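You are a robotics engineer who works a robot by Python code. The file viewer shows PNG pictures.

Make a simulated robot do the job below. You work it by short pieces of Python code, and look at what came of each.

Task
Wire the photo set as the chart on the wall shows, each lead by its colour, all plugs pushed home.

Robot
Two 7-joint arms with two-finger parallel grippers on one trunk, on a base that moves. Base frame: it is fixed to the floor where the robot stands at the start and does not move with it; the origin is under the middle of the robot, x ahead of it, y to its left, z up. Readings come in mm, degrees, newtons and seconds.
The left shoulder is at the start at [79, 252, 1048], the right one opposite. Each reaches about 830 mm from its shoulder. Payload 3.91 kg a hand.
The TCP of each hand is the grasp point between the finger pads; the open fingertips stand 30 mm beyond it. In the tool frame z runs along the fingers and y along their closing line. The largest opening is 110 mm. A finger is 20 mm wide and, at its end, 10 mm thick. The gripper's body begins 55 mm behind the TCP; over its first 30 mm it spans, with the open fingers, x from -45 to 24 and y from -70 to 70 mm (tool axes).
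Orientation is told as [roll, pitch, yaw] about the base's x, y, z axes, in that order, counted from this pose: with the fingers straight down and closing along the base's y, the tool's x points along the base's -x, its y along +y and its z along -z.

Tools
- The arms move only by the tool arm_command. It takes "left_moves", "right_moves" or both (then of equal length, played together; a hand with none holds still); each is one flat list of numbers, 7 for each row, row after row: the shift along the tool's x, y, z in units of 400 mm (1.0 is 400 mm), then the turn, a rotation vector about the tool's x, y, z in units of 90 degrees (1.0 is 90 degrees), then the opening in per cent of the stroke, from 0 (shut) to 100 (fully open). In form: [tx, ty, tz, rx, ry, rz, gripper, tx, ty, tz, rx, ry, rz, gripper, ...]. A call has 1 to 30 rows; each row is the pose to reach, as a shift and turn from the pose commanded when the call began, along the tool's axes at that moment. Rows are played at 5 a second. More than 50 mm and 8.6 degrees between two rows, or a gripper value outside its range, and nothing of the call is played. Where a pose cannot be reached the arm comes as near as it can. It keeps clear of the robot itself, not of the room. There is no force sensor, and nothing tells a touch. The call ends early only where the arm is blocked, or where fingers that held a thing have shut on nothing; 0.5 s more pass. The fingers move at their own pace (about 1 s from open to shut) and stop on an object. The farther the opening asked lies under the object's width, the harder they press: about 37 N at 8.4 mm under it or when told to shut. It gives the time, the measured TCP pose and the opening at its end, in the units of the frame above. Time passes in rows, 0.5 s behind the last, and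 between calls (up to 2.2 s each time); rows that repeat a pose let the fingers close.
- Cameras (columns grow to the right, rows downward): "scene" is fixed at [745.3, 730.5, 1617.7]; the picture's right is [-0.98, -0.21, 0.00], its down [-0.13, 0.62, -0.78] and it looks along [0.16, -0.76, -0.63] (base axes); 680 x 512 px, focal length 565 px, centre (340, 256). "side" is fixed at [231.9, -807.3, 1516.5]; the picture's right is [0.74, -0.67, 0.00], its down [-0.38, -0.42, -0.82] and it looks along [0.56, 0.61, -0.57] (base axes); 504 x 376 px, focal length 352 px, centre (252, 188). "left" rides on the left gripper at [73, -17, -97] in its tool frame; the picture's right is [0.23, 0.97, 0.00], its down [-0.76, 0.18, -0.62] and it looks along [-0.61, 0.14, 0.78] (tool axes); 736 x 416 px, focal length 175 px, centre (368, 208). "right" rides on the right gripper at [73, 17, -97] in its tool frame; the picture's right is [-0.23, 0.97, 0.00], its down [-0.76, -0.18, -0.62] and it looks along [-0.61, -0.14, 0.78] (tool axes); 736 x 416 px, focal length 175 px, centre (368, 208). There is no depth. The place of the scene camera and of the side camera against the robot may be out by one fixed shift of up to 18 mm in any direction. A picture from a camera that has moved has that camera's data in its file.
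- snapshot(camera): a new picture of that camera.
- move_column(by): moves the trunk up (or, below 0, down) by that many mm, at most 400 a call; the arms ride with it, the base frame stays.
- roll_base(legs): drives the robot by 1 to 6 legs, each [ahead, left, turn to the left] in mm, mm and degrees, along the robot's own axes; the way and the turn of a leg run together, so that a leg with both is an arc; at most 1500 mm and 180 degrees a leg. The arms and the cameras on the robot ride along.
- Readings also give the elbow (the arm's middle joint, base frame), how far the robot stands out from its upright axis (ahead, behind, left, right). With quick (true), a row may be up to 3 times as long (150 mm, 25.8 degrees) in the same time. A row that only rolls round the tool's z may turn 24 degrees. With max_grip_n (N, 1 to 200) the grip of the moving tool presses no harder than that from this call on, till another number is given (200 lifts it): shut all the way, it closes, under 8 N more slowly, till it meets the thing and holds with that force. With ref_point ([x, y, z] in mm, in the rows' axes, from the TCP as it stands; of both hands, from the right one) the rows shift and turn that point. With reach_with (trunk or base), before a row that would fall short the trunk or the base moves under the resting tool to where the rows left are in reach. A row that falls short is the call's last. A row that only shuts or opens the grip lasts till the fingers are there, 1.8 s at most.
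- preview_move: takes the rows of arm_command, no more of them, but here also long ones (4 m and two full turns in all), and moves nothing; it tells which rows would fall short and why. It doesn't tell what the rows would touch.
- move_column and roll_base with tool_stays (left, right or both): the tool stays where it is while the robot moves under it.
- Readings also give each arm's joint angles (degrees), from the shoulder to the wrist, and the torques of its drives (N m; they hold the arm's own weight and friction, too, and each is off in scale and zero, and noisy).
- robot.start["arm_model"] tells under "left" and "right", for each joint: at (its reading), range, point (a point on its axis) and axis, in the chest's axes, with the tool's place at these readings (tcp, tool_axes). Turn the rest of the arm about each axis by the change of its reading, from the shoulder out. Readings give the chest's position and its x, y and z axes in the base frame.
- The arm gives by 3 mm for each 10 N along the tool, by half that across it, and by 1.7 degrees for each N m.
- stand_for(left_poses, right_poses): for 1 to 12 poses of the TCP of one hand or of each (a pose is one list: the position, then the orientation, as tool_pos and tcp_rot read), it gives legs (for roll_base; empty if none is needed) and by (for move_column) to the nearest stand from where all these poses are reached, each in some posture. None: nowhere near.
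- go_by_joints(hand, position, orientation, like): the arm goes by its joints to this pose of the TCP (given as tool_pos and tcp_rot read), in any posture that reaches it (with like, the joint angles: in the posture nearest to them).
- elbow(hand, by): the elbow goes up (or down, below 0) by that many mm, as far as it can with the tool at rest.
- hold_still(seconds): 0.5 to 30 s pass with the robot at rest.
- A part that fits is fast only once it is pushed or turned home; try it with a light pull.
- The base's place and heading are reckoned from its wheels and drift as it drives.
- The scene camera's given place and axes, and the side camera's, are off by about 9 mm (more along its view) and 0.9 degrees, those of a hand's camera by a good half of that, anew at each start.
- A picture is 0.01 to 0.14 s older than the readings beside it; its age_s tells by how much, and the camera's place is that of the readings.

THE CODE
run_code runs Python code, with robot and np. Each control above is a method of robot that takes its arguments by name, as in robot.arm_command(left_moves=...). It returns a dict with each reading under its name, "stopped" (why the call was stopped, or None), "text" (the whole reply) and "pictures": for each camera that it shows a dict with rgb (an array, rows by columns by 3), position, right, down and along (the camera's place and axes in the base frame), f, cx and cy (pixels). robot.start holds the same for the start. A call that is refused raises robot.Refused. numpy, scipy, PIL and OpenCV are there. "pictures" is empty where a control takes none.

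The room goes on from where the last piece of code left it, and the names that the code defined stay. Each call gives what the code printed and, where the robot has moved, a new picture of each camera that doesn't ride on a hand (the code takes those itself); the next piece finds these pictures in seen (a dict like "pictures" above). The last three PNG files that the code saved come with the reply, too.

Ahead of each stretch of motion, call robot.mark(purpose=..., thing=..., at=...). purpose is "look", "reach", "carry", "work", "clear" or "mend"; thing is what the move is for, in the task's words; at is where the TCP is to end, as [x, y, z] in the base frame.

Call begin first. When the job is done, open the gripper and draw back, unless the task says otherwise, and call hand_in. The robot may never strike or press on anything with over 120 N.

Request:
begin()

```text
The code runs in /workdir/runs/start0.
time: 0.0
left_tool_pos: [345.6, 118.4, 1010.3]
left_tcp_rot: [0.0, 0.0, -0.1]
left_finger_gap: 110.0
left_joint angles: [130.1, 32.5, -65.9, 128.1, -67.4, 107.6, -79.6]
left_joint torques: [13.09, 0.57, 6.57, -2.66, 0.09, 0.0, -0.1]
left_elbow: [372.8, 409.2, 1097.0]
right_tool_pos: [403.2, -156.1, 1037.9]
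right_tcp_rot: [0.0, -0.1, 0.0]
right_finger_gap: 109.8
right_joint angles: [128.4, 36.3, -61.8, 117.7, -70.1, 115.2, -93.0]
right_joint torques: [22.77, -0.61, 9.85, -1.12, -0.06, -0.03, 0.2]
right_elbow: [359.5, -428.5, 1087.7]
trunk travel left (down, up): [-310.0, 204.0]
robot x, y, heading: [-1.5, 5.2, 0.3]
stands out: [455.0, 314.0, 480.0, 502.0]
chest position: [62.6, -0.6, 1058.5]
chest axes: [[0.8379, 0.0, -0.5458], [0.0, 1.0, 0.0], [0.5458, 0.0, 0.8379]]
at 0 s; pictures: scene, side
```

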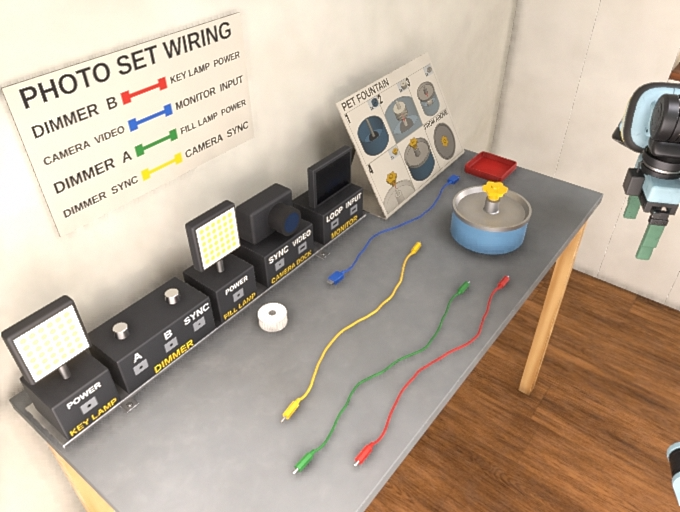

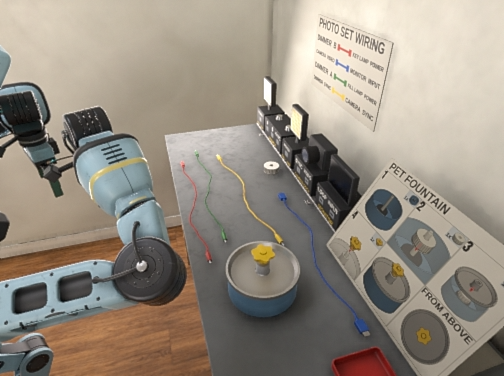

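```python
import numpy as np, cv2, json
from PIL import Image
print({k:v for k,v in robot.start.items() if k not in('pictures','text')})
P={}
for c in ['scene','side','left','right']:
    r=robot.snapshot(camera=c)
    P[c]=r['pictures'][c]
    print(c,{k:v for k,v in P[c].items() if k!='rgb'})
def save(rgb,name,box=None,s=2):
    im=Image.fromarray(np.asarray(rgb).astype(np.uint8))
    if box: im=im.crop(box)
    im=im.resize((int(im.width*s),int(im.height*s)),Image.LANCZOS); im.save(name)
save(P['scene']['rgb'],'scene.png',s=2.5)
save(P['left']['rgb'],'left.png');save(P['right']['rgb'],'right.png')
```

```text
{'stopped': None, 'time': 0.0, 'left_tool_pos': [345.6, 118.4, 1010.3], 'left_tcp_rot': [0.0, 0.0, -0.1], 'left_finger_gap': 110.0, 'left_joint angles': [130.1, 32.5, -65.9, 128.1, -67.4, 107.6, -79.6], 'left_joint torques': [13.09, 0.57, 6.57, -2.66, 0.09, 0.0, -0.1], 'left_elbow': [372.8, 409.2, 1097.0], 'right_tool_pos': [403.2, -156.1, 1037.9], 'right_tcp_rot': [0.0, -0.1, 0.0], 'right_finger_gap': 109.8, 'right_joint angles': [128.4, 36.3, -61.8, 117.7, -70.1, 115.2, -93.0], 'right_joint torques': [22.77, -0.61, 9.85, -1.12, -0.06, -0.03, 0.2], 'right_elbow': [359.5, -428.5, 1087.7], 'trunk travel left (down, up)': [-310.0, 204.0], 'robot x, y, heading': [-1.5, 5.2, 0.3], 'stands out': [455.0, 314.0, 480.0, 502.0], 'chest position': [62.6, -0.6, 1058.5], 'chest axes': [[0.8379, 0.0, -0.5458], [0.0, 1.0, 0.0], [0.5458, 0.0, 0.8379]], 'arm_model': {'left': {'at': [130.08, 32.52, -65.92, 128.06, -67.35, 107.61, -79.64], 'range': [[-66.0, 170.0], [-23.0, 147.0], [-147.0, 147.0], [2.0, 144.0], [-164.0, 164.0], [-115.0, 115.0], [-172.0, 172.0]], 'point': [[20.0, 182.0, 0.0], [20.0, 252.0, 0.0], [84.4, 305.7, 54.2], [238.1, 407.8, 199.5], [225.0, 314.1, 239.7], [160.5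, 118.3, 273.1], [190.6, 118.2, 227.0]], 'axis': [[0.0, -1.0, 0.0], [-0.6439, 0.0, 0.7651], [-0.6451, -0.5376, -0.5429], [0.7557, -0.344, -0.5573], [0.3089, 0.9376, -0.1599], [0.824, -0.1799, 0.5373], [-0.5462, 0.0002, 0.8377]], 'slides': [False, False, False, False, False, False, False], 'tcp': [264.3, 118.2, 113.9], 'tool_axes': [[-0.8377, 0.0, -0.5462], [0.0001, 1.0, -0.0001], [0.5462, -0.0002, -0.8377]]}, 'right': {'at': [128.43, 36.32, -61.75, 117.72, -70.09, 115.16, -93.02], 'range': [[-66.0, 170.0], [-23.0, 147.0], [-147.0, 147.0], [2.0, 144.0], [-164.0, 164.0], [-115.0, 115.0], [-172.0, 172.0]], 'point': [[20.0, -182.0, 0.0], [20.0, -252.0, 0.0], [83.0, -311.1, 50.0], [233.5, -427.8, 187.5], [233.0, -344.8, 248.1], [192.8, -156.0, 328.0], [222.9, -156.0, 281.9]], 'axis': [[0.0, -1.0, 0.0], [0.6215, 0.0, -0.7834], [0.6312, -0.5923, 0.5007], [-0.7671, -0.3813, 0.5159], [-0.1922, 0.9038, 0.3823], [-0.8367, 0.0527, -0.5451], [0.5459, 0.0001, -0.8378]], 'slides': [False, False, False, False, False, False, False], 'tcp': [296.5, -156.0, 168.8], 'tool_axes': [[-0.8378, 0.0001, -0.5459], [0.0, 1.0, 0.0001], [0.5459, 0.0001, -0.8378]]}}}
scene {'position': array([ 745.3,  730.5, 1617.7]), 'right': array([-0.9776, -0.2107,  0.    ]), 'down': array([-0.1328,  0.6162, -0.7763]), 'along': array([ 0.1636, -0.7589, -0.6304]), 'f': 565.3, 'cx': 340.0, 'cy': 256.0, 'age_s': 0.082}
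side {'position': array([ 231.9, -807.3, 1516.5]), 'right': array([ 0.7382, -0.6746,  0.    ]), 'down': array([-0.3831, -0.4191, -0.8232]), 'along': array([ 0.5553,  0.6076, -0.5678]), 'f': 351.9, 'cx': 252.0, 'cy': 188.0, 'age_s': 0.045}
left {'position': array([ 273.9,  100.3, 1107.7]), 'right': array([-2.271e-01,  9.739e-01,  7.000e-04]), 'down': array([0.7608, 0.177 , 0.6243]), 'along': array([ 0.6078,  0.1423, -0.7811]), 'f': 174.6, 'cx': 368.0, 'cy': 208.0, 'age_s': 0.043}
right {'position': array([ 331.7, -138.9, 1136.5]), 'right': array([2.282e-01, 9.736e-01, 3.000e-04]), 'down': array([ 0.7615, -0.1786,  0.623 ]), 'along': array([ 0.6067, -0.142 , -0.7822]), 'f': 174.6, 'cx': 368.0, 'cy': 208.0, 'age_s': 0.042}
at 0 s; pictures: scene.png, left.png, right.png
```

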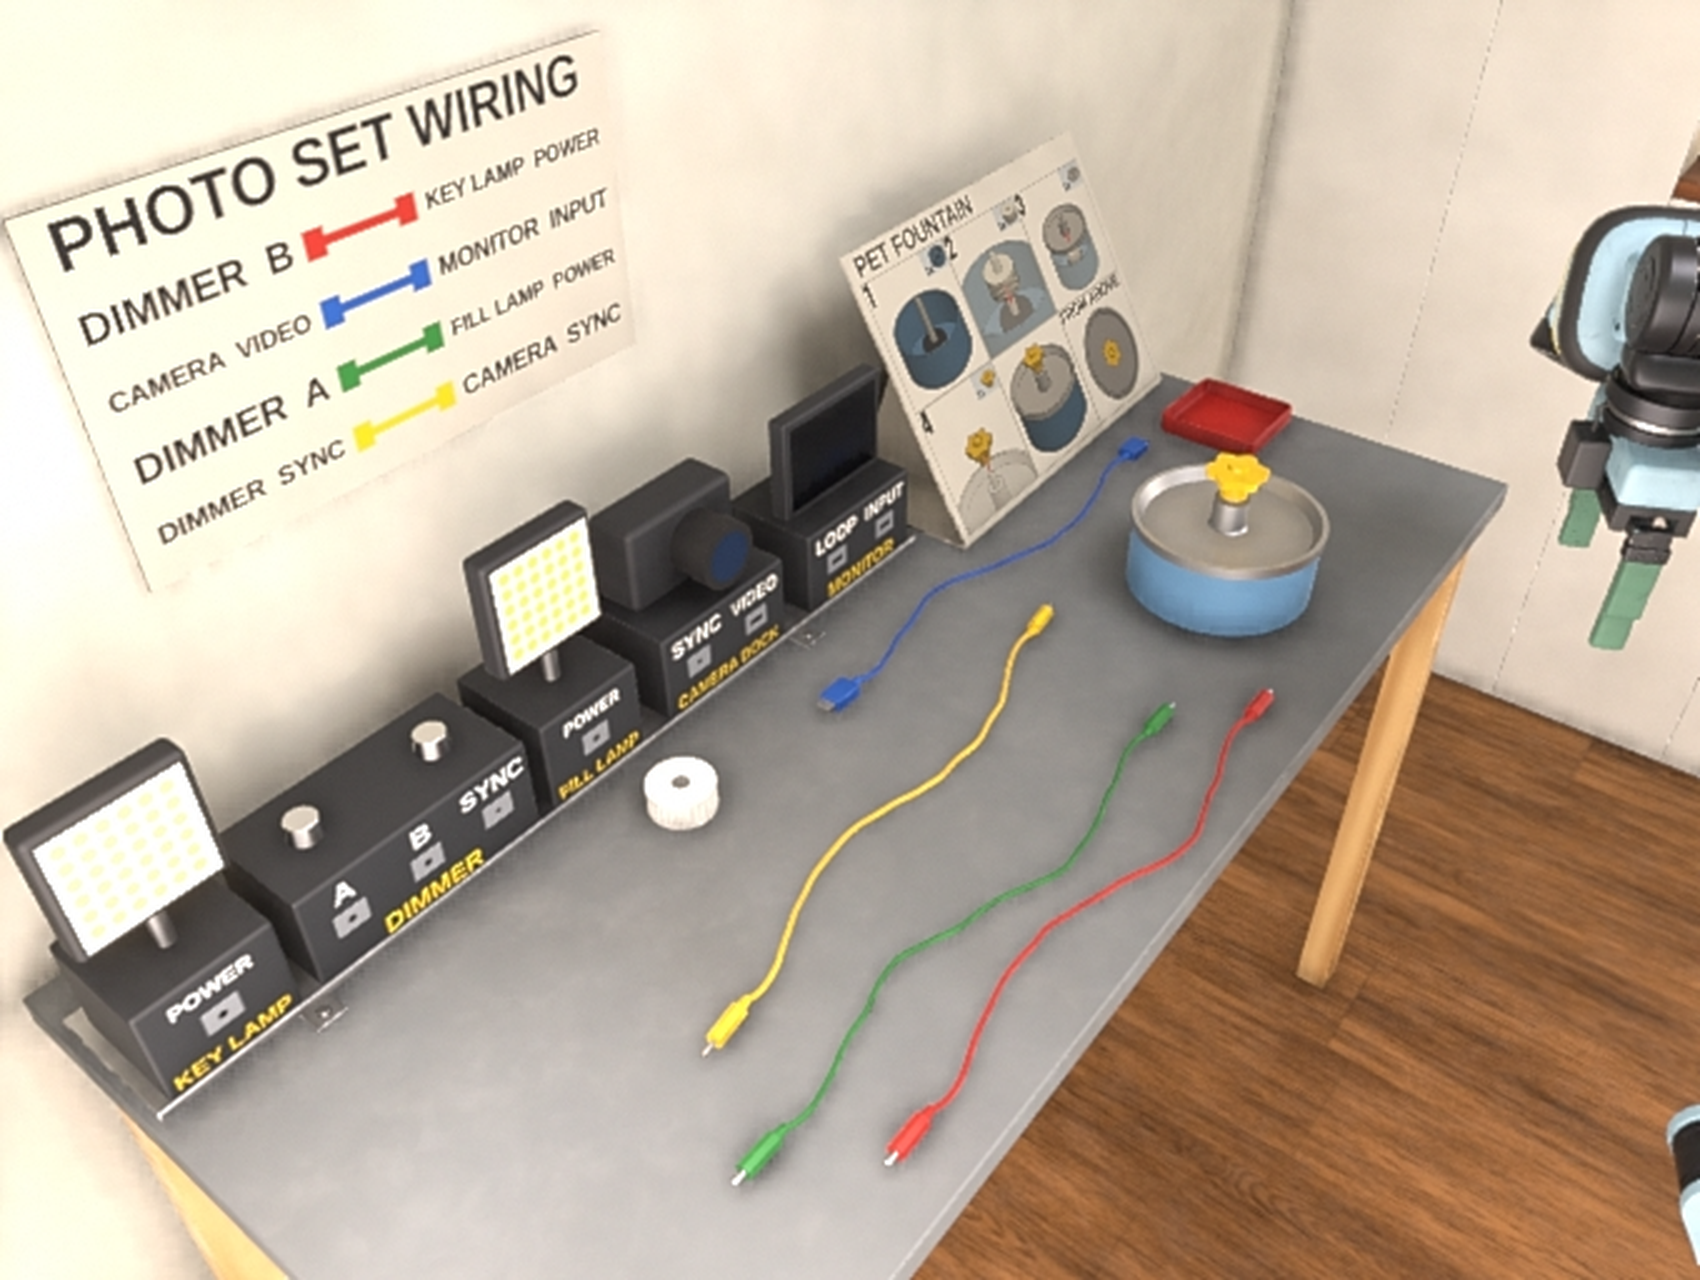

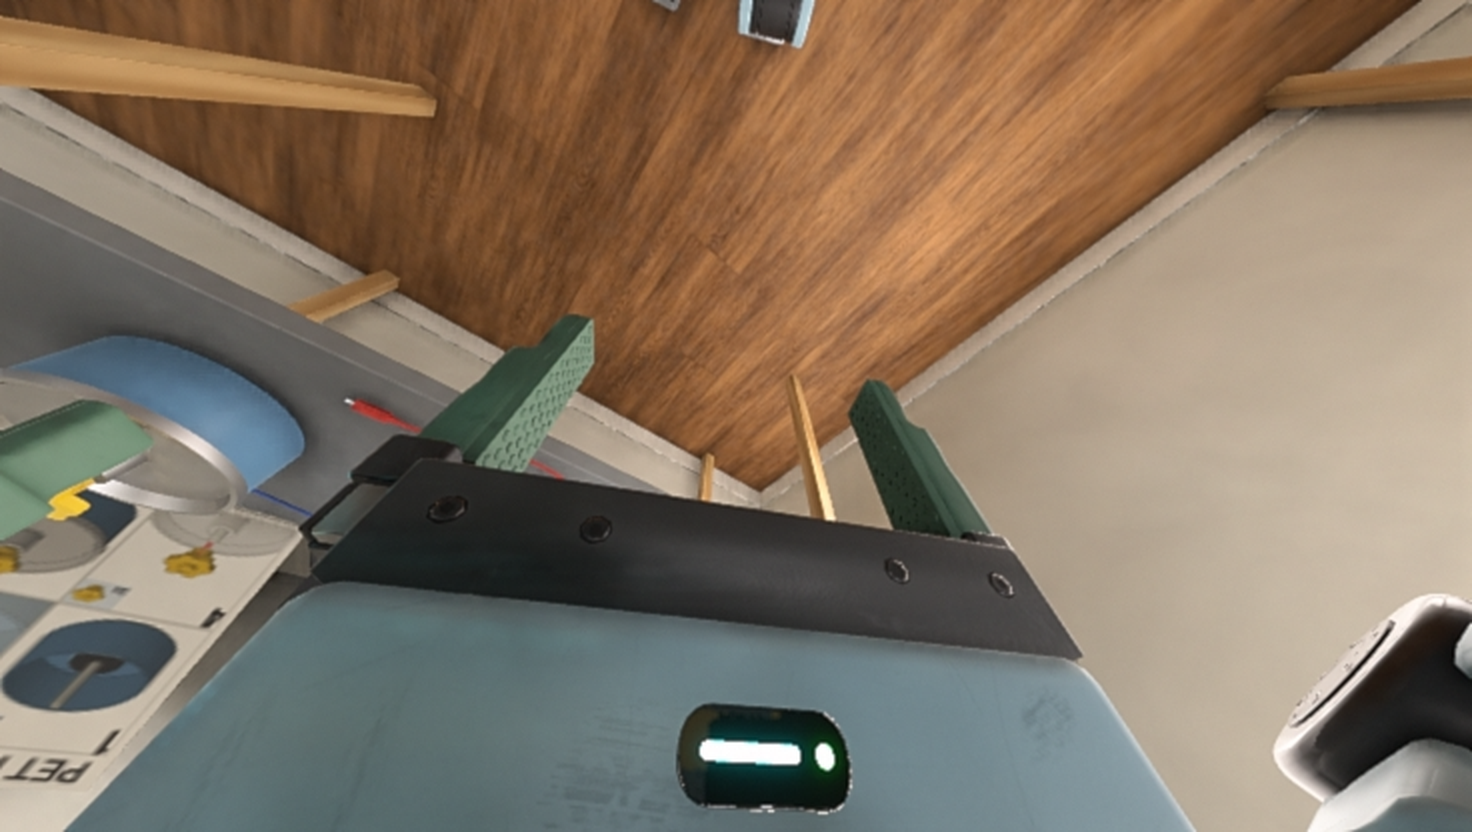

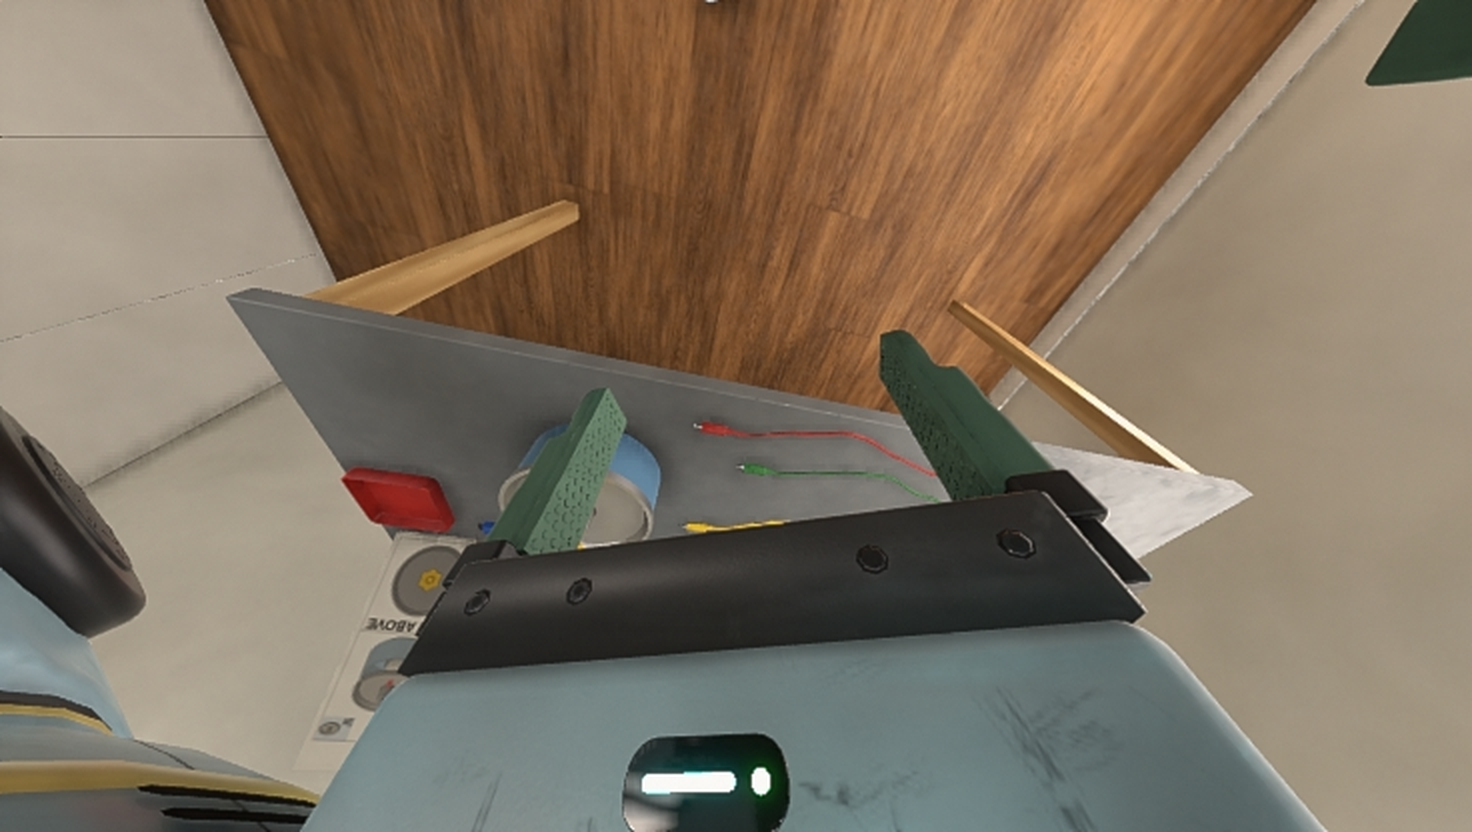

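```python
def avg(c,n=6):
    ps=[robot.snapshot(camera=c)['pictures'][c] for i in range(n)]
    p=dict(ps[-1]); p['rgb']=np.mean([q['rgb'] for q in ps],axis=0); return p
a=robot.snapshot(camera='scene');b=robot.snapshot(camera='scene')
print(np.abs(a['pictures']['scene']['rgb'].astype(float)-b['pictures']['scene']['rgb']).mean(), a['time'] if 'time' in a else a.keys())
S0=avg('scene');D0=avg('side')
save(D0['rgb'],'side.png',box=(140,60,504,376),s=4.5)
save(S0['rgb'],'sc1.png',box=(0,260,260,470),s=6)
save(S0['rgb'],'sc2.png',box=(190,150,450,350),s=6)
```

```text
0.9219975490196078 dict_keys(['stopped', 'text', 'taken', 'pictures'])
at 0 s; pictures: side.png, sc1.png, sc2.png
```

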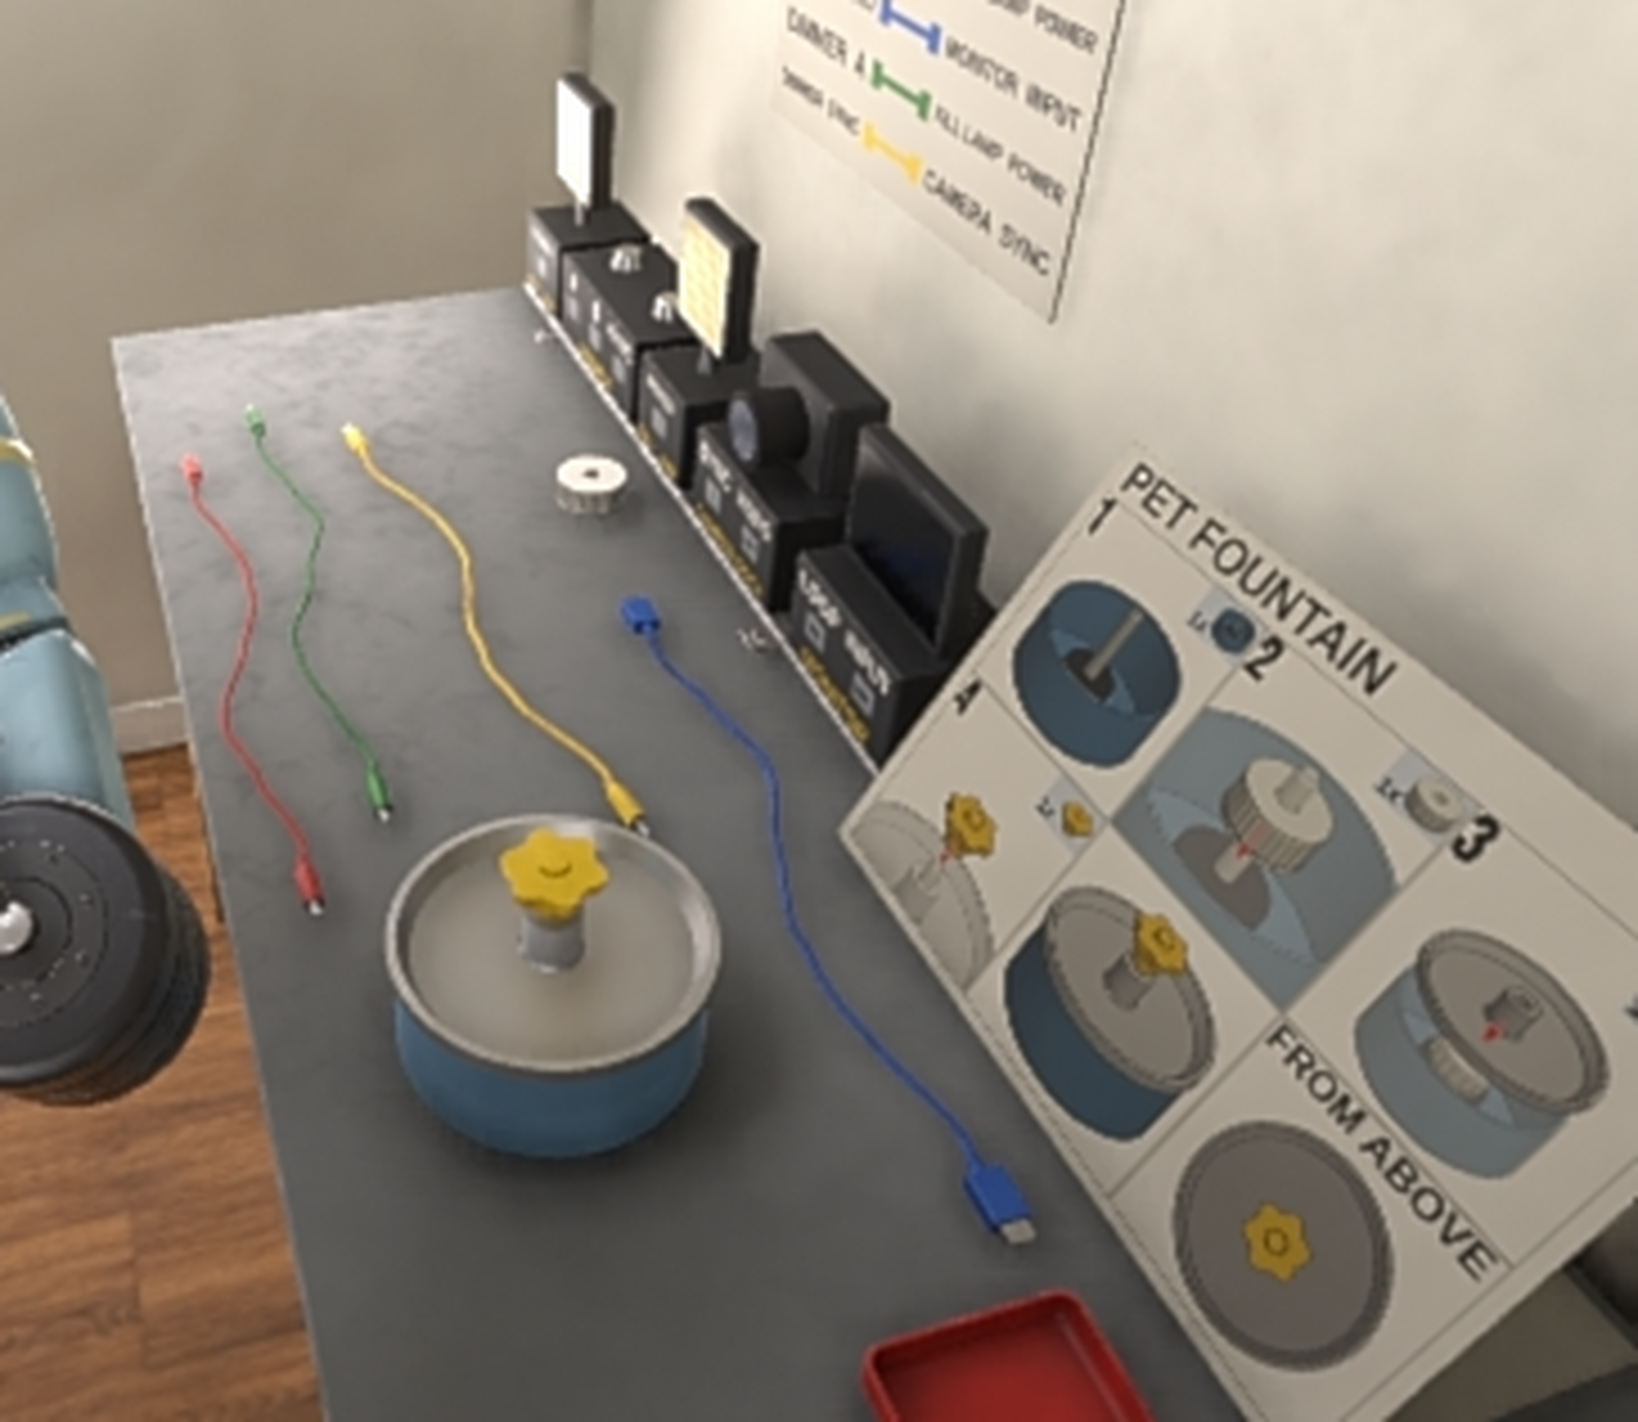

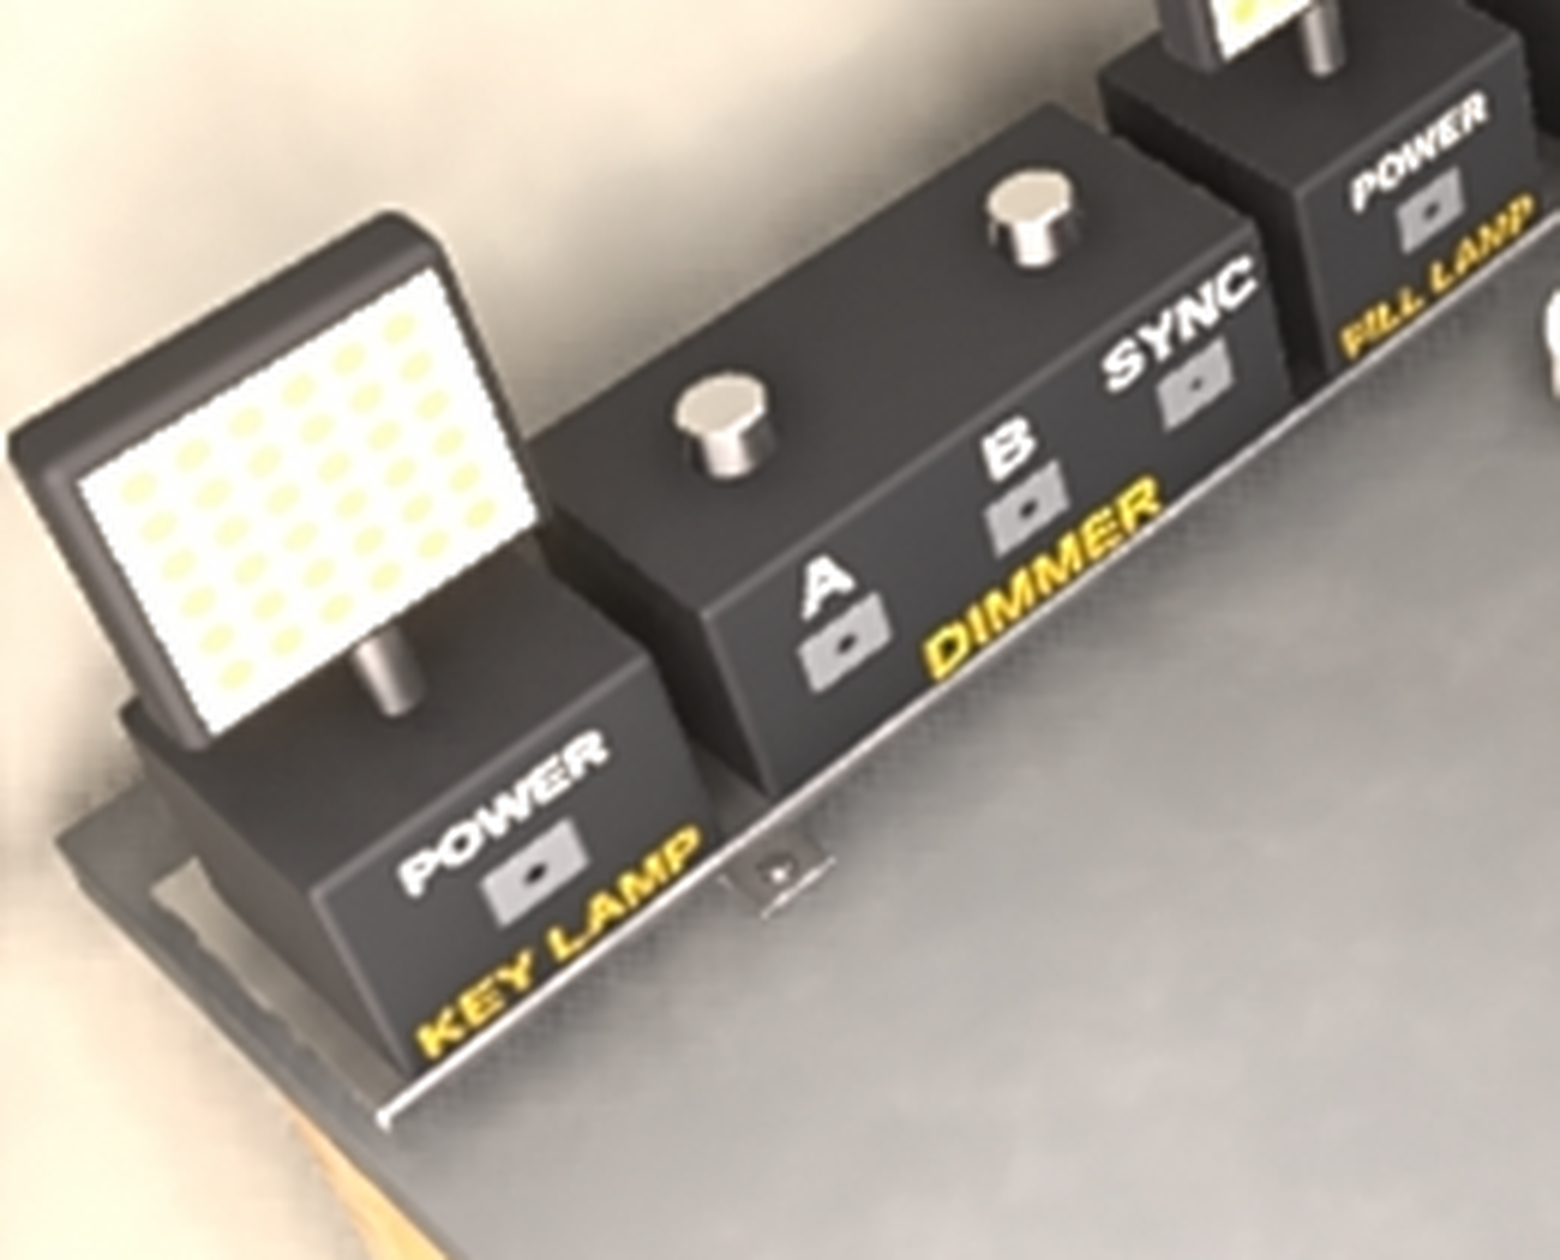

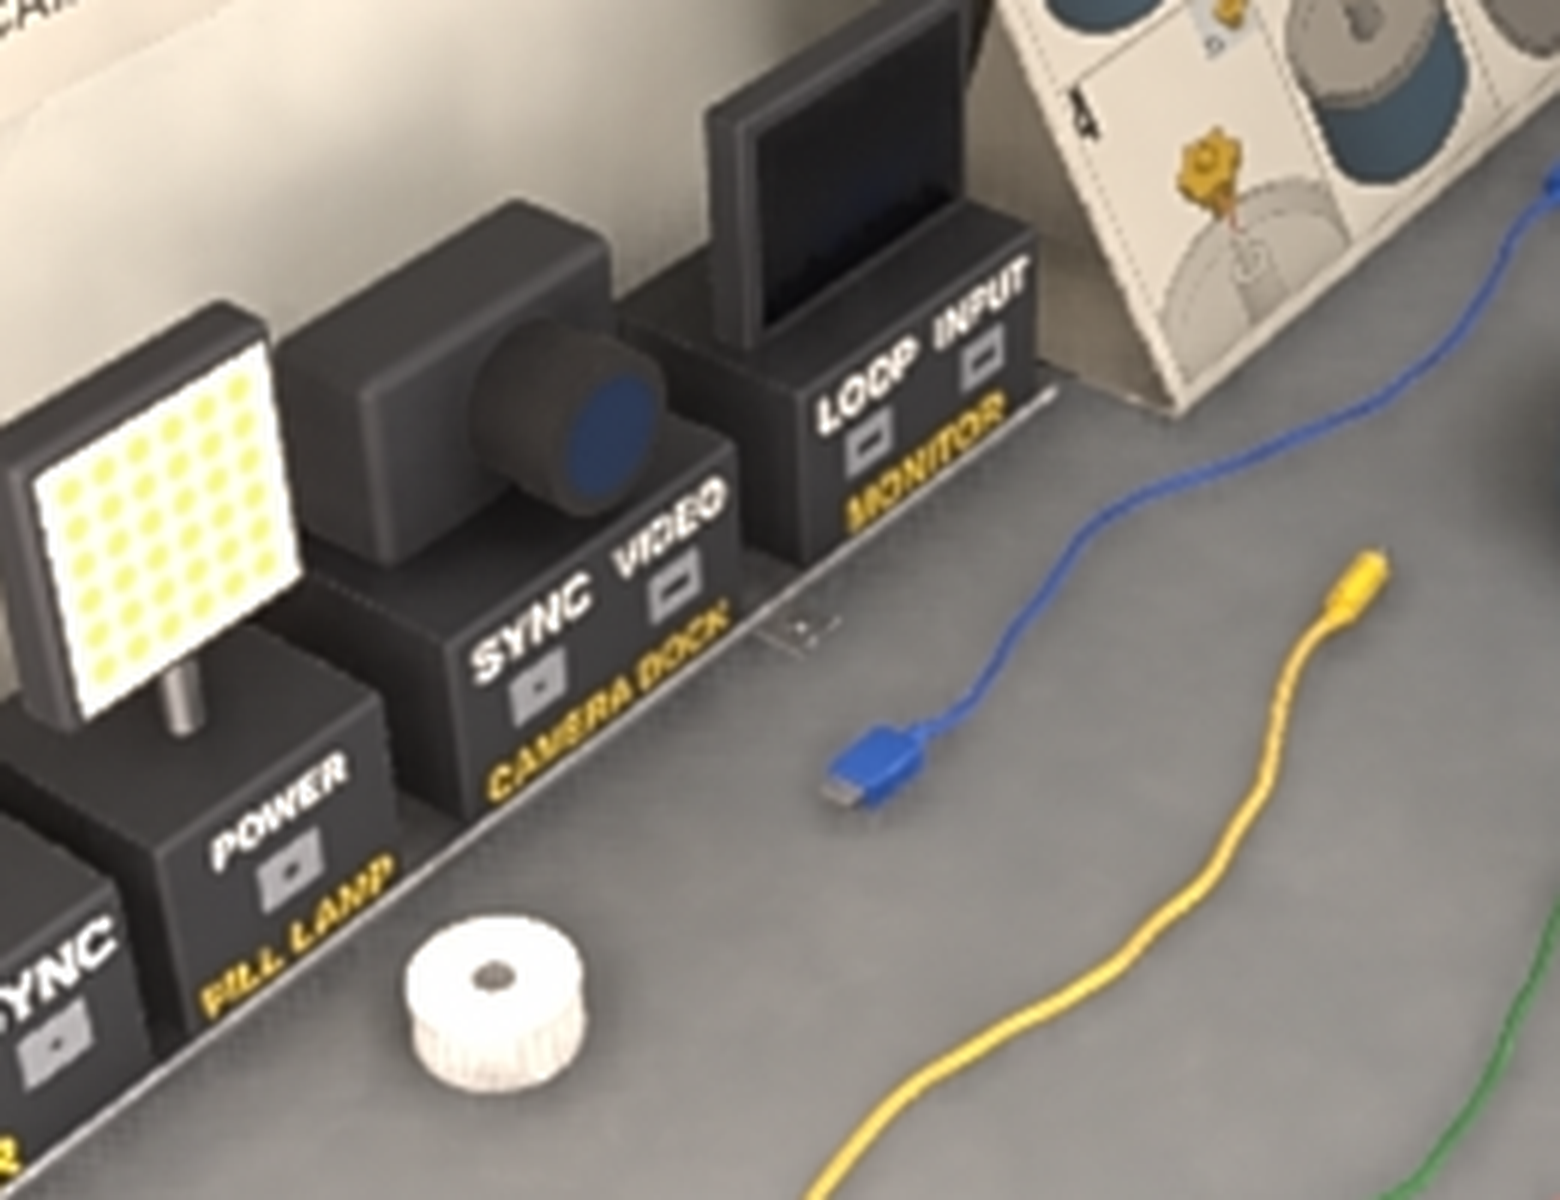

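```python
np.set_printoptions(precision=1,suppress=True,linewidth=160)
def ray(p,uv):
    d=np.array(p['along'])+np.array(p['right'])*(uv[0]-p['cx'])/p['f']+np.array(p['down'])*(uv[1]-p['cy'])/p['f']
    return np.array(p['position'],float),d/np.linalg.norm(d)
def proj(p,X):
    d=np.asarray(X,float)-p['position']; z=d@p['along']
    return np.stack([p['cx']+p['f']*(d@p['right'])/z,p['cy']+p['f']*(d@p['down'])/z],-1)
def tri(obs):
    A=np.zeros((3,3));b=np.zeros(3)
    for p,uv in obs:
        o,d=ray(p,uv);M=np.eye(3)-np.outer(d,d);A+=M;b+=M@o
    X=np.linalg.solve(A,b)
    return X,[proj(p,X)-np.array(uv) for p,uv in obs]
def onz(p,uv,z):
    o,d=ray(p,uv);return o+d*(z-o[2])/d[2]
sc=lambda x,y:(x/2.5,y/2.5); sd=lambda x,y:(140+x/4.5,60+y/4.5)
s1=lambda x,y:(x/6,260+y/6); s2=lambda x,y:(190+x/6,150+y/6)
pts={'redL':(sc(910,1135),sd(192,468)),'redR':(sc(1259,706),sd(309,886)),
'greenL':(sc(761,1154),sd(254,420)),'greenR':(sc(1160,718),sd(378,793)),
'yelL':(sc(727,1024),sd(353,437)),'yelR':(sc(1040,618),sd(625,805)),
'blueL':(s2(878,766),sd(638,614)),'blueR':(sc(1133,449),sd(998,1198)),
'filter':(s2(493,975),sd(591,472)),'flower':(sc(1238,468),sd(555,862)),
'knob1':(s1(722,403),sd(627,250)),'knob2':(s1(1030,197),sd(668,298)),
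'input':(s2(982,360),sd(862,697)),'loop':(s2(869,443),sd(815,630)),'video':(s2(676,586),sd(750,543)),'csync':(s2(540,686),sd(714,495)),
'fill':(s2(291,871),sd(660,425)),'dsync':(s1(1196,384),sd(620,368)),'key':(s1(535,874),sd(543,265)),
'cardcorner':(s2(1178,415),sd(840,832))}
for k,(a,b) in pts.items():
    X,e=tri([(S0,a),(D0,b)]);print(k,X,e)
```

```text
redL [818.1 239.2 819.9] [array([-3.4, -2.5]), array([-1.5,  0.7])]
redR [ 599.6 -222.7  817.3] [array([-2.4, -1.3]), array([-1.9,  0.9])]
greenL [905.7 271.6 820.4] [array([-3.2, -2.6]), array([-1.4,  0.8])]
greenR [ 681.1 -188.   818.9] [array([-2.2, -1.5]), array([-1.7,  0.9])]
yelL [951.8 184.8 821.6] [array([-2.5, -2.2]), array([-1.2,  0.8])]
yelR [ 792.9 -303.5  818. ] [array([-1.3, -1.1]), array([-1.1,  0.8])]
blueL [ 950.  -164.5  816.7] [array([-1.7, -1.7]), array([-1.2,  0.9])]
blueR [ 726.7 -623.7  815.7] [array([-1.1, -1. ]), array([-1.4,  1. ])]
filter [1046.6  -16.7  835.6] [array([-2. , -2.1]), array([-1.2,  1. ])]
flower [ 636.6 -397.9  941.8] [array([-1.4, -1. ]), array([-1.4,  0.9])]
knob1 [1258.   150.   918.8] [array([-2.3, -2.8]), array([-1. ,  1.1])]
knob2 [1209.2   52.   918.7] [array([-1.9, -2.3]), array([-0.9,  1. ])]
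input [ 950.9 -365.5  857.2] [array([-1.1, -1.2]), array([-1. ,  0.9])]
loop [ 982.9 -299.9  859.2] [array([-1.4, -1.6]), array([-1.2,  1.1])]
video [1032.4 -198.7  859.7] [array([-1.7, -1.9]), array([-1.2,  1.1])]
csync [1064.4 -134.7  859.3] [array([-1.8, -2. ]), array([-1.2,  1.1])]
fill [1117.4  -27.9  858. ] [array([-1.9, -2.2]), array([-1.1,  1. ])]
dsync [1161.4   63.4  860.9] [array([-2.5, -2.9]), array([-1.3,  1.2])]
key [1262.8  271.   862.2] [array([-3.4, -3.9]), array([-1.3,  1.3])]
cardcorner [ 877.9 -408.9  812.5] [array([-1.5, -1.5]), array([-1.5,  1.2])]
at 0 s; pictures: none, as the robot has not moved
```

```python
from scipy.spatial.transform import Rotation as Rot
from scipy.optimize import least_squares
L0=avg('left');R0=avg('right')
save(R0['rgb'],'rf.png',box=(230,150,540,300),s=5)
save(L0['rgb'],'lf.png',box=(200,140,510,290),s=5)
save(S0['rgb'],'hand.png',box=(580,70,680,280),s=6)
th=np.radians(-26.1); U=np.array([np.cos(th),np.sin(th),0]);V=np.array([-np.sin(th),np.cos(th),0]);Z=np.array([0,0,1.])
T=np.array([U,V,Z])
for k,(a,b) in pts.items():
    X,e=tri([(S0,a),(D0,b)]);print(k,T@X)
for n,uv in [('edgeR',sc(1505,486)),('edge',sc(890,1279)),('backL',sc(24,1002))]: print(n,T@onz(S0,uv,812))
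for n,uv in [('edgeL',sd(112,340)),('edge',sd(328,1420))]: print(n,T@onz(D0,uv,812))
for k,(a,b) in {'lens':(s2(611,438),sd(741,425)),'keytopR':(s1(432,268),sd(588,118)),'keybotR':(s1(535,522),sd(591,204)),'filltopR':(s2(265,343),sd(727,256)),'cardtop':(sc(840,258),sd(1137,443)),'montop':(s2(745,125),sd(862,428)),'camtop':(s2(362,392),sd(770,340))}.items():
    X,e=tri([(S0,a),(D0,b)]);print(k,T@X,e)
for k,uv in {'redR':(714/2,429/2),'greenR':(756/2,469/2),'yelR':(700/2,527/2)}.items():
    X,e=tri([(S0,pts[k][0]),(D0,pts[k][1]),(R0,uv)]);print(k,T@X,e)
```

```text
redL [629.4 574.7 819.9]
redR [636.4  63.8 817.3]
greenL [693.9 642.4 820.4]
greenR [694.3 130.8 818.9]
yelL [773.4 584.7 821.6]
yelR [845.6  76.3 818. ]
blueL [925.5 270.2 816.7]
blueR [ 927.  -240.4  815.7]
filter [947.2 445.4 835.6]
flower [746.7 -77.3 941.8]
knob1 [1063.7  688.1  918.8]
knob2 [1063.   578.7  918.7]
input [1014.7   90.1  857.2]
loop [1014.6  163.1  859.2]
video [1014.5  275.7  859.7]
csync [1015.2  347.3  859.3]
fill [1015.7  466.5  858. ]
dsync [1015.1  567.9  860.9]
key [1014.8  798.9  862.2]
cardcorner [968.2  19.  812.5]
edgeR [ 583.2 -419.2  812. ]
edge [579.5 652.8 812. ]
backL [1163.8  866.5  812. ]
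edgeL [591.3 866.  812. ]
edge [ 591.1 -251.5  812. ]
lens [1012.6  306.1  944.1] [array([-1.7, -2.2]), array([-1.2,  1.2])]
keytopR [1045.7  751.9 1028.1] [array([-1.3, -1.7]), array([-0.4,  0.6])]
keybotR [1048.   753.2  939.5] [array([-3.4, -4.1]), array([-1.3,  1.5])]
filltopR [1045.1  420.3 1027.7] [array([-0.9, -1.2]), array([-0.5,  0.6])]
cardtop [1121.    20.4 1071.1] [array([-0.5, -0.9]), array([-0.6,  0.7])]
montop [1046.2  191.2  999.6] [array([-1. , -1.4]), array([-0.8,  0.9])]
camtop [1062.1  370.3  976.3] [array([-1.4, -2. ]), array([-0.9,  1.1])]
redR [636.   60.4 816. ] [array([-1.7, -1.7]), array([-1.8,  2.2]), array([1.2, 1.1])]
greenR [693.9 128.  816.7] [array([-1.6, -1.3]), array([-1.6,  2.1]), array([0.9, 1.4])]
yelR [845.1  75.  815.5] [array([-0.9, -0.4]), array([-1.1,  1.7]), array([0.3, 1.3])]
at 0 s; pictures: rf.png, lf.png, hand.png
```

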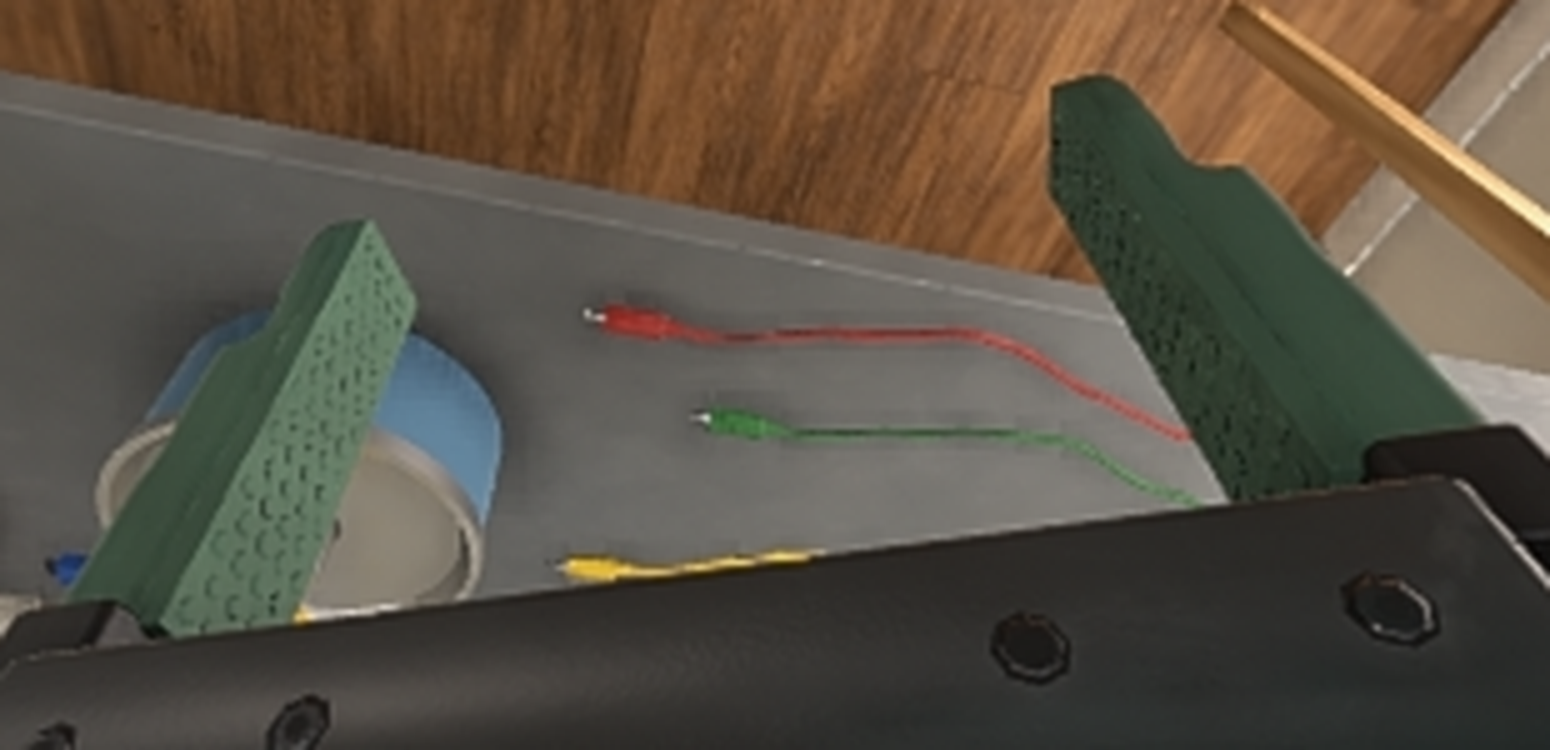

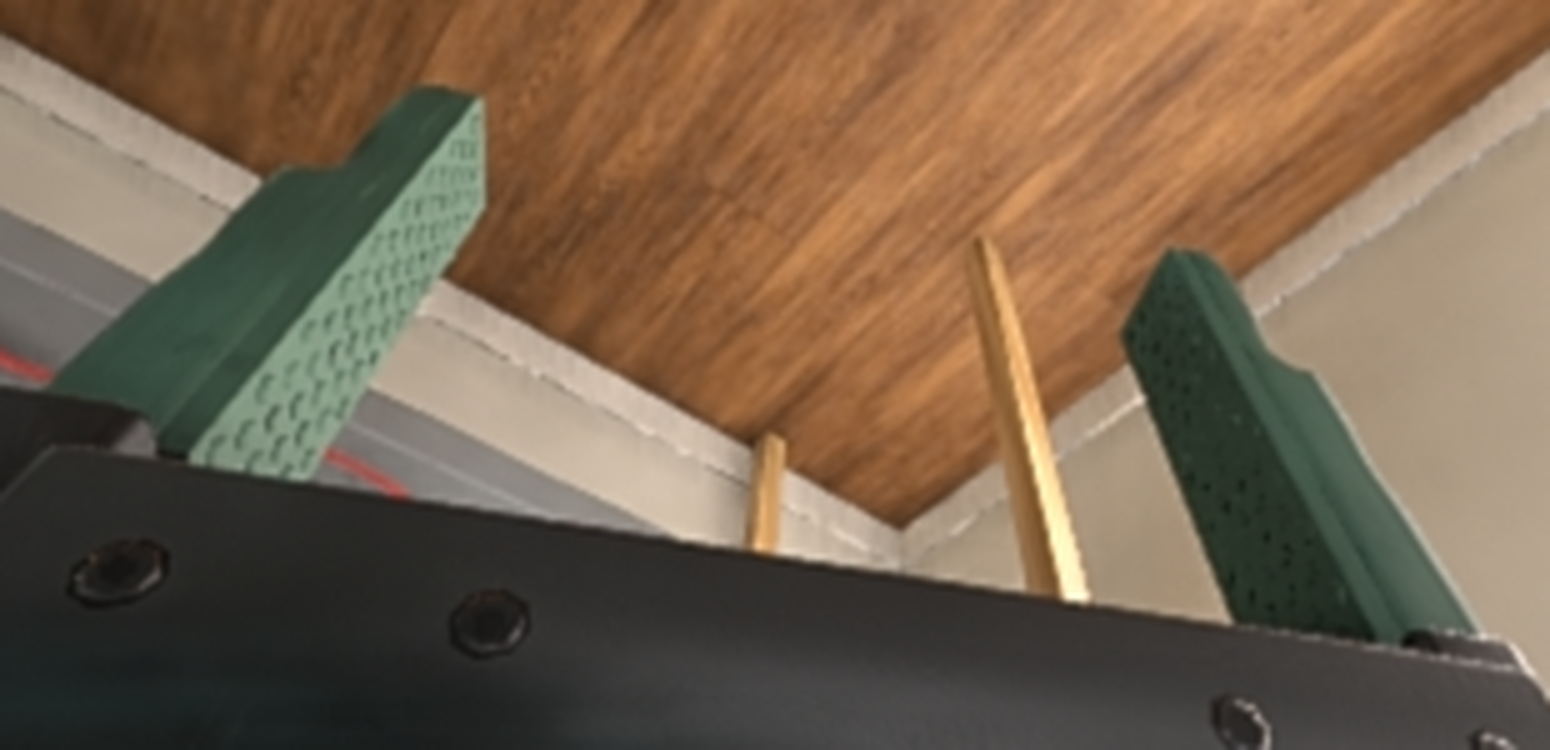

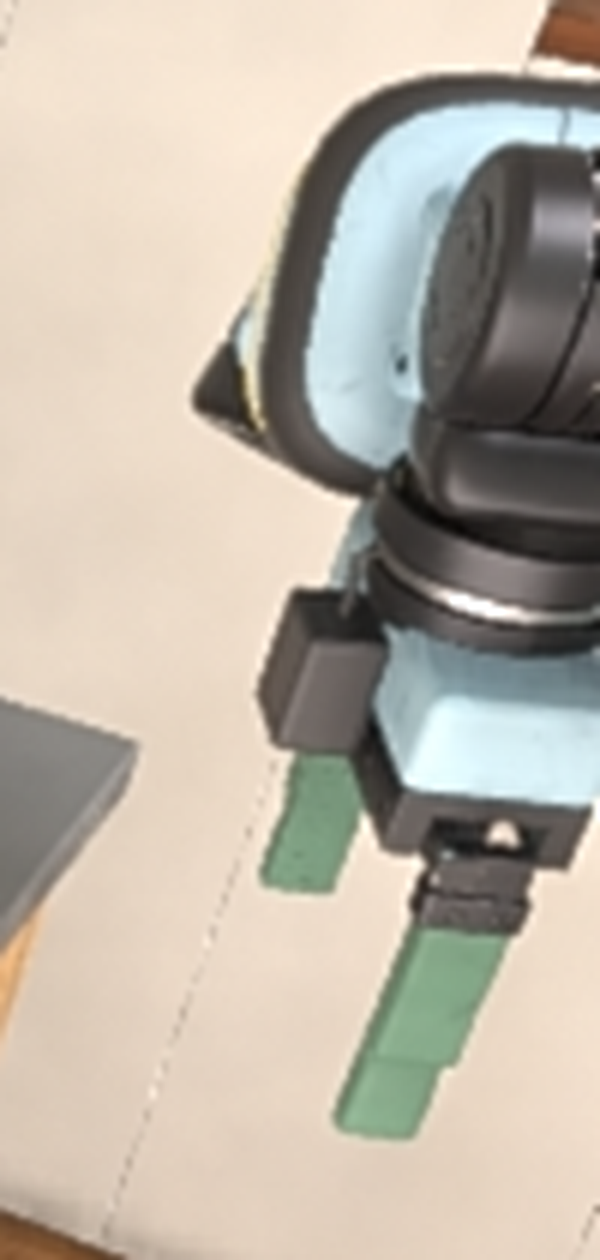

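```python
R00=np.diag([-1.,1,-1])
def Rof(rpy): return Rot.from_euler('xyz',rpy,degrees=True).as_matrix()@R00
def rpyof(R): return Rot.from_matrix(R@R00.T).as_euler('xyz',degrees=True)
st=robot.start
fc={'right':[((230+370/5,150+220/5),(10,-55,30)),((230+417/5,150+305/5),(-10,-55,30)),((230+1052/5,150+88/5),(10,55,30)),((230+1050/5,150+190/5),(-10,55,30))],
'left':[((200+483/5,140+97/5),(10,-55,30)),((200+487/5,140+205/5),(-10,-55,30)),((200+1168/5,140+249/5),(10,55,30)),((200+1120/5,140+337/5),(-10,55,30))]}
for h,p in (('right',R0),('left',L0)):
    Rt=Rof(st[h+'_tcp_rot']);t=np.array(st[h+'_tool_pos'])
    print(h,'cam in tool',Rt.T@(p['position']-t),[np.round(Rt.T@p[k],3).tolist() for k in('right','down','along')])
    for uv,X in fc[h]:
        o,d=ray(p,uv);o=Rt.T@(o-t);d=Rt.T@d
        print(X,'on z=30',o+d*(30-o[2])/d[2], proj(p,t+Rt@np.array(X))-uv)
Rt=Rof(st['right_tcp_rot']);t=np.array(st['right_tool_pos'])
for X,uv in [((-10,65,30),(340,1132)),((10,65,30),(412,1137)),((-10,-55,30),(268,888)),((10,-55,30),(332,892))]:
    print(proj(S0,t+Rt@np.array(X)), 580+uv[0]/6,70+uv[1]/6)
print(robot.start['text'][:1500])
import inspect
print([m for m in dir(robot) if not m.startswith('_')])
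```

```text
right cam in tool [ 71.3  17.2 -98.7] [[-0.228, 0.974, 0.0], [-0.763, -0.179, -0.622], [-0.605, -0.142, 0.783]]
(10, -55, 30) on z=30 [  0.2 -57.7  30. ] [ -2.3 -10. ]
(-10, -55, 30) on z=30 [-19.8 -57.7  30. ] [-1.7 -8.6]
(10, 55, 30) on z=30 [-1.4 59.3 30. ] [ -5.5 -12.3]
(-10, 55, 30) on z=30 [-20.9  59.4  30. ] [-5.2 -9.9]
left cam in tool [ 71.7 -18.2 -97.4] [[0.229, 0.974, -0.001], [-0.76, 0.178, -0.624], [-0.608, 0.143, 0.781]]
(10, -55, 30) on z=30 [  6.4 -58.8  30. ] [ 5.1 -3.4]
(-10, -55, 30) on z=30 [-12.9 -58.5  30. ] [ 4.4 -2.1]
(10, 55, 30) on z=30 [ 5.1 55.7 30. ] [ 2. -5.]
(-10, 55, 30) on z=30 [-14.8  55.8  30. ] [ 1.4 -4.2]
[635.1 262.6] 636.6666666666666 258.66666666666663
[647.7 264.3] 648.6666666666666 259.5
[623. 222.] 624.6666666666666 218.0
[634.5 223.4] 635.3333333333334 218.66666666666666
time: 0.0
left_tool_pos: [345.6, 118.4, 1010.3]
left_tcp_rot: [0.0, 0.0, -0.1]
left_finger_gap: 110.0
left_joint angles: [130.1, 32.5, -65.9, 128.1, -67.4, 107.6, -79.6]
left_joint torques: [13.09, 0.57, 6.57, -2.66, 0.09, 0.0, -0.1]
left_elbow: [372.8, 409.2, 1097.0]
right_tool_pos: [403.2, -156.1, 1037.9]
right_tcp_rot: [0.0, -0.1, 0.0]
right_finger_gap: 109.8
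right_joint angles: [128.4, 36.3, -61.8, 117.7, -70.1, 115.2, -93.0]
right_joint torques: [22.77, -0.61, 9.85, -1.12, -0.06, -0.03, 0.2]
right_elbow: [359.5, -428.5, 1087.7]
trunk travel left (down, up): [-310.0, 204.0]
robot x, y, heading: [-1.5, 5.2, 0.3]
stands out: [455.0, 314.0, 480.0, 502.0]
chest position: [62.6, -0.6, 1058.5]
chest axes: [[0.8379, 0.0, -0.5458], [0.0, 1.0, 0.0], [0.5458, 0.0, 0.8379]]
['Refused', 'start']
at 0 s; pictures: none, as the robot has not moved
```

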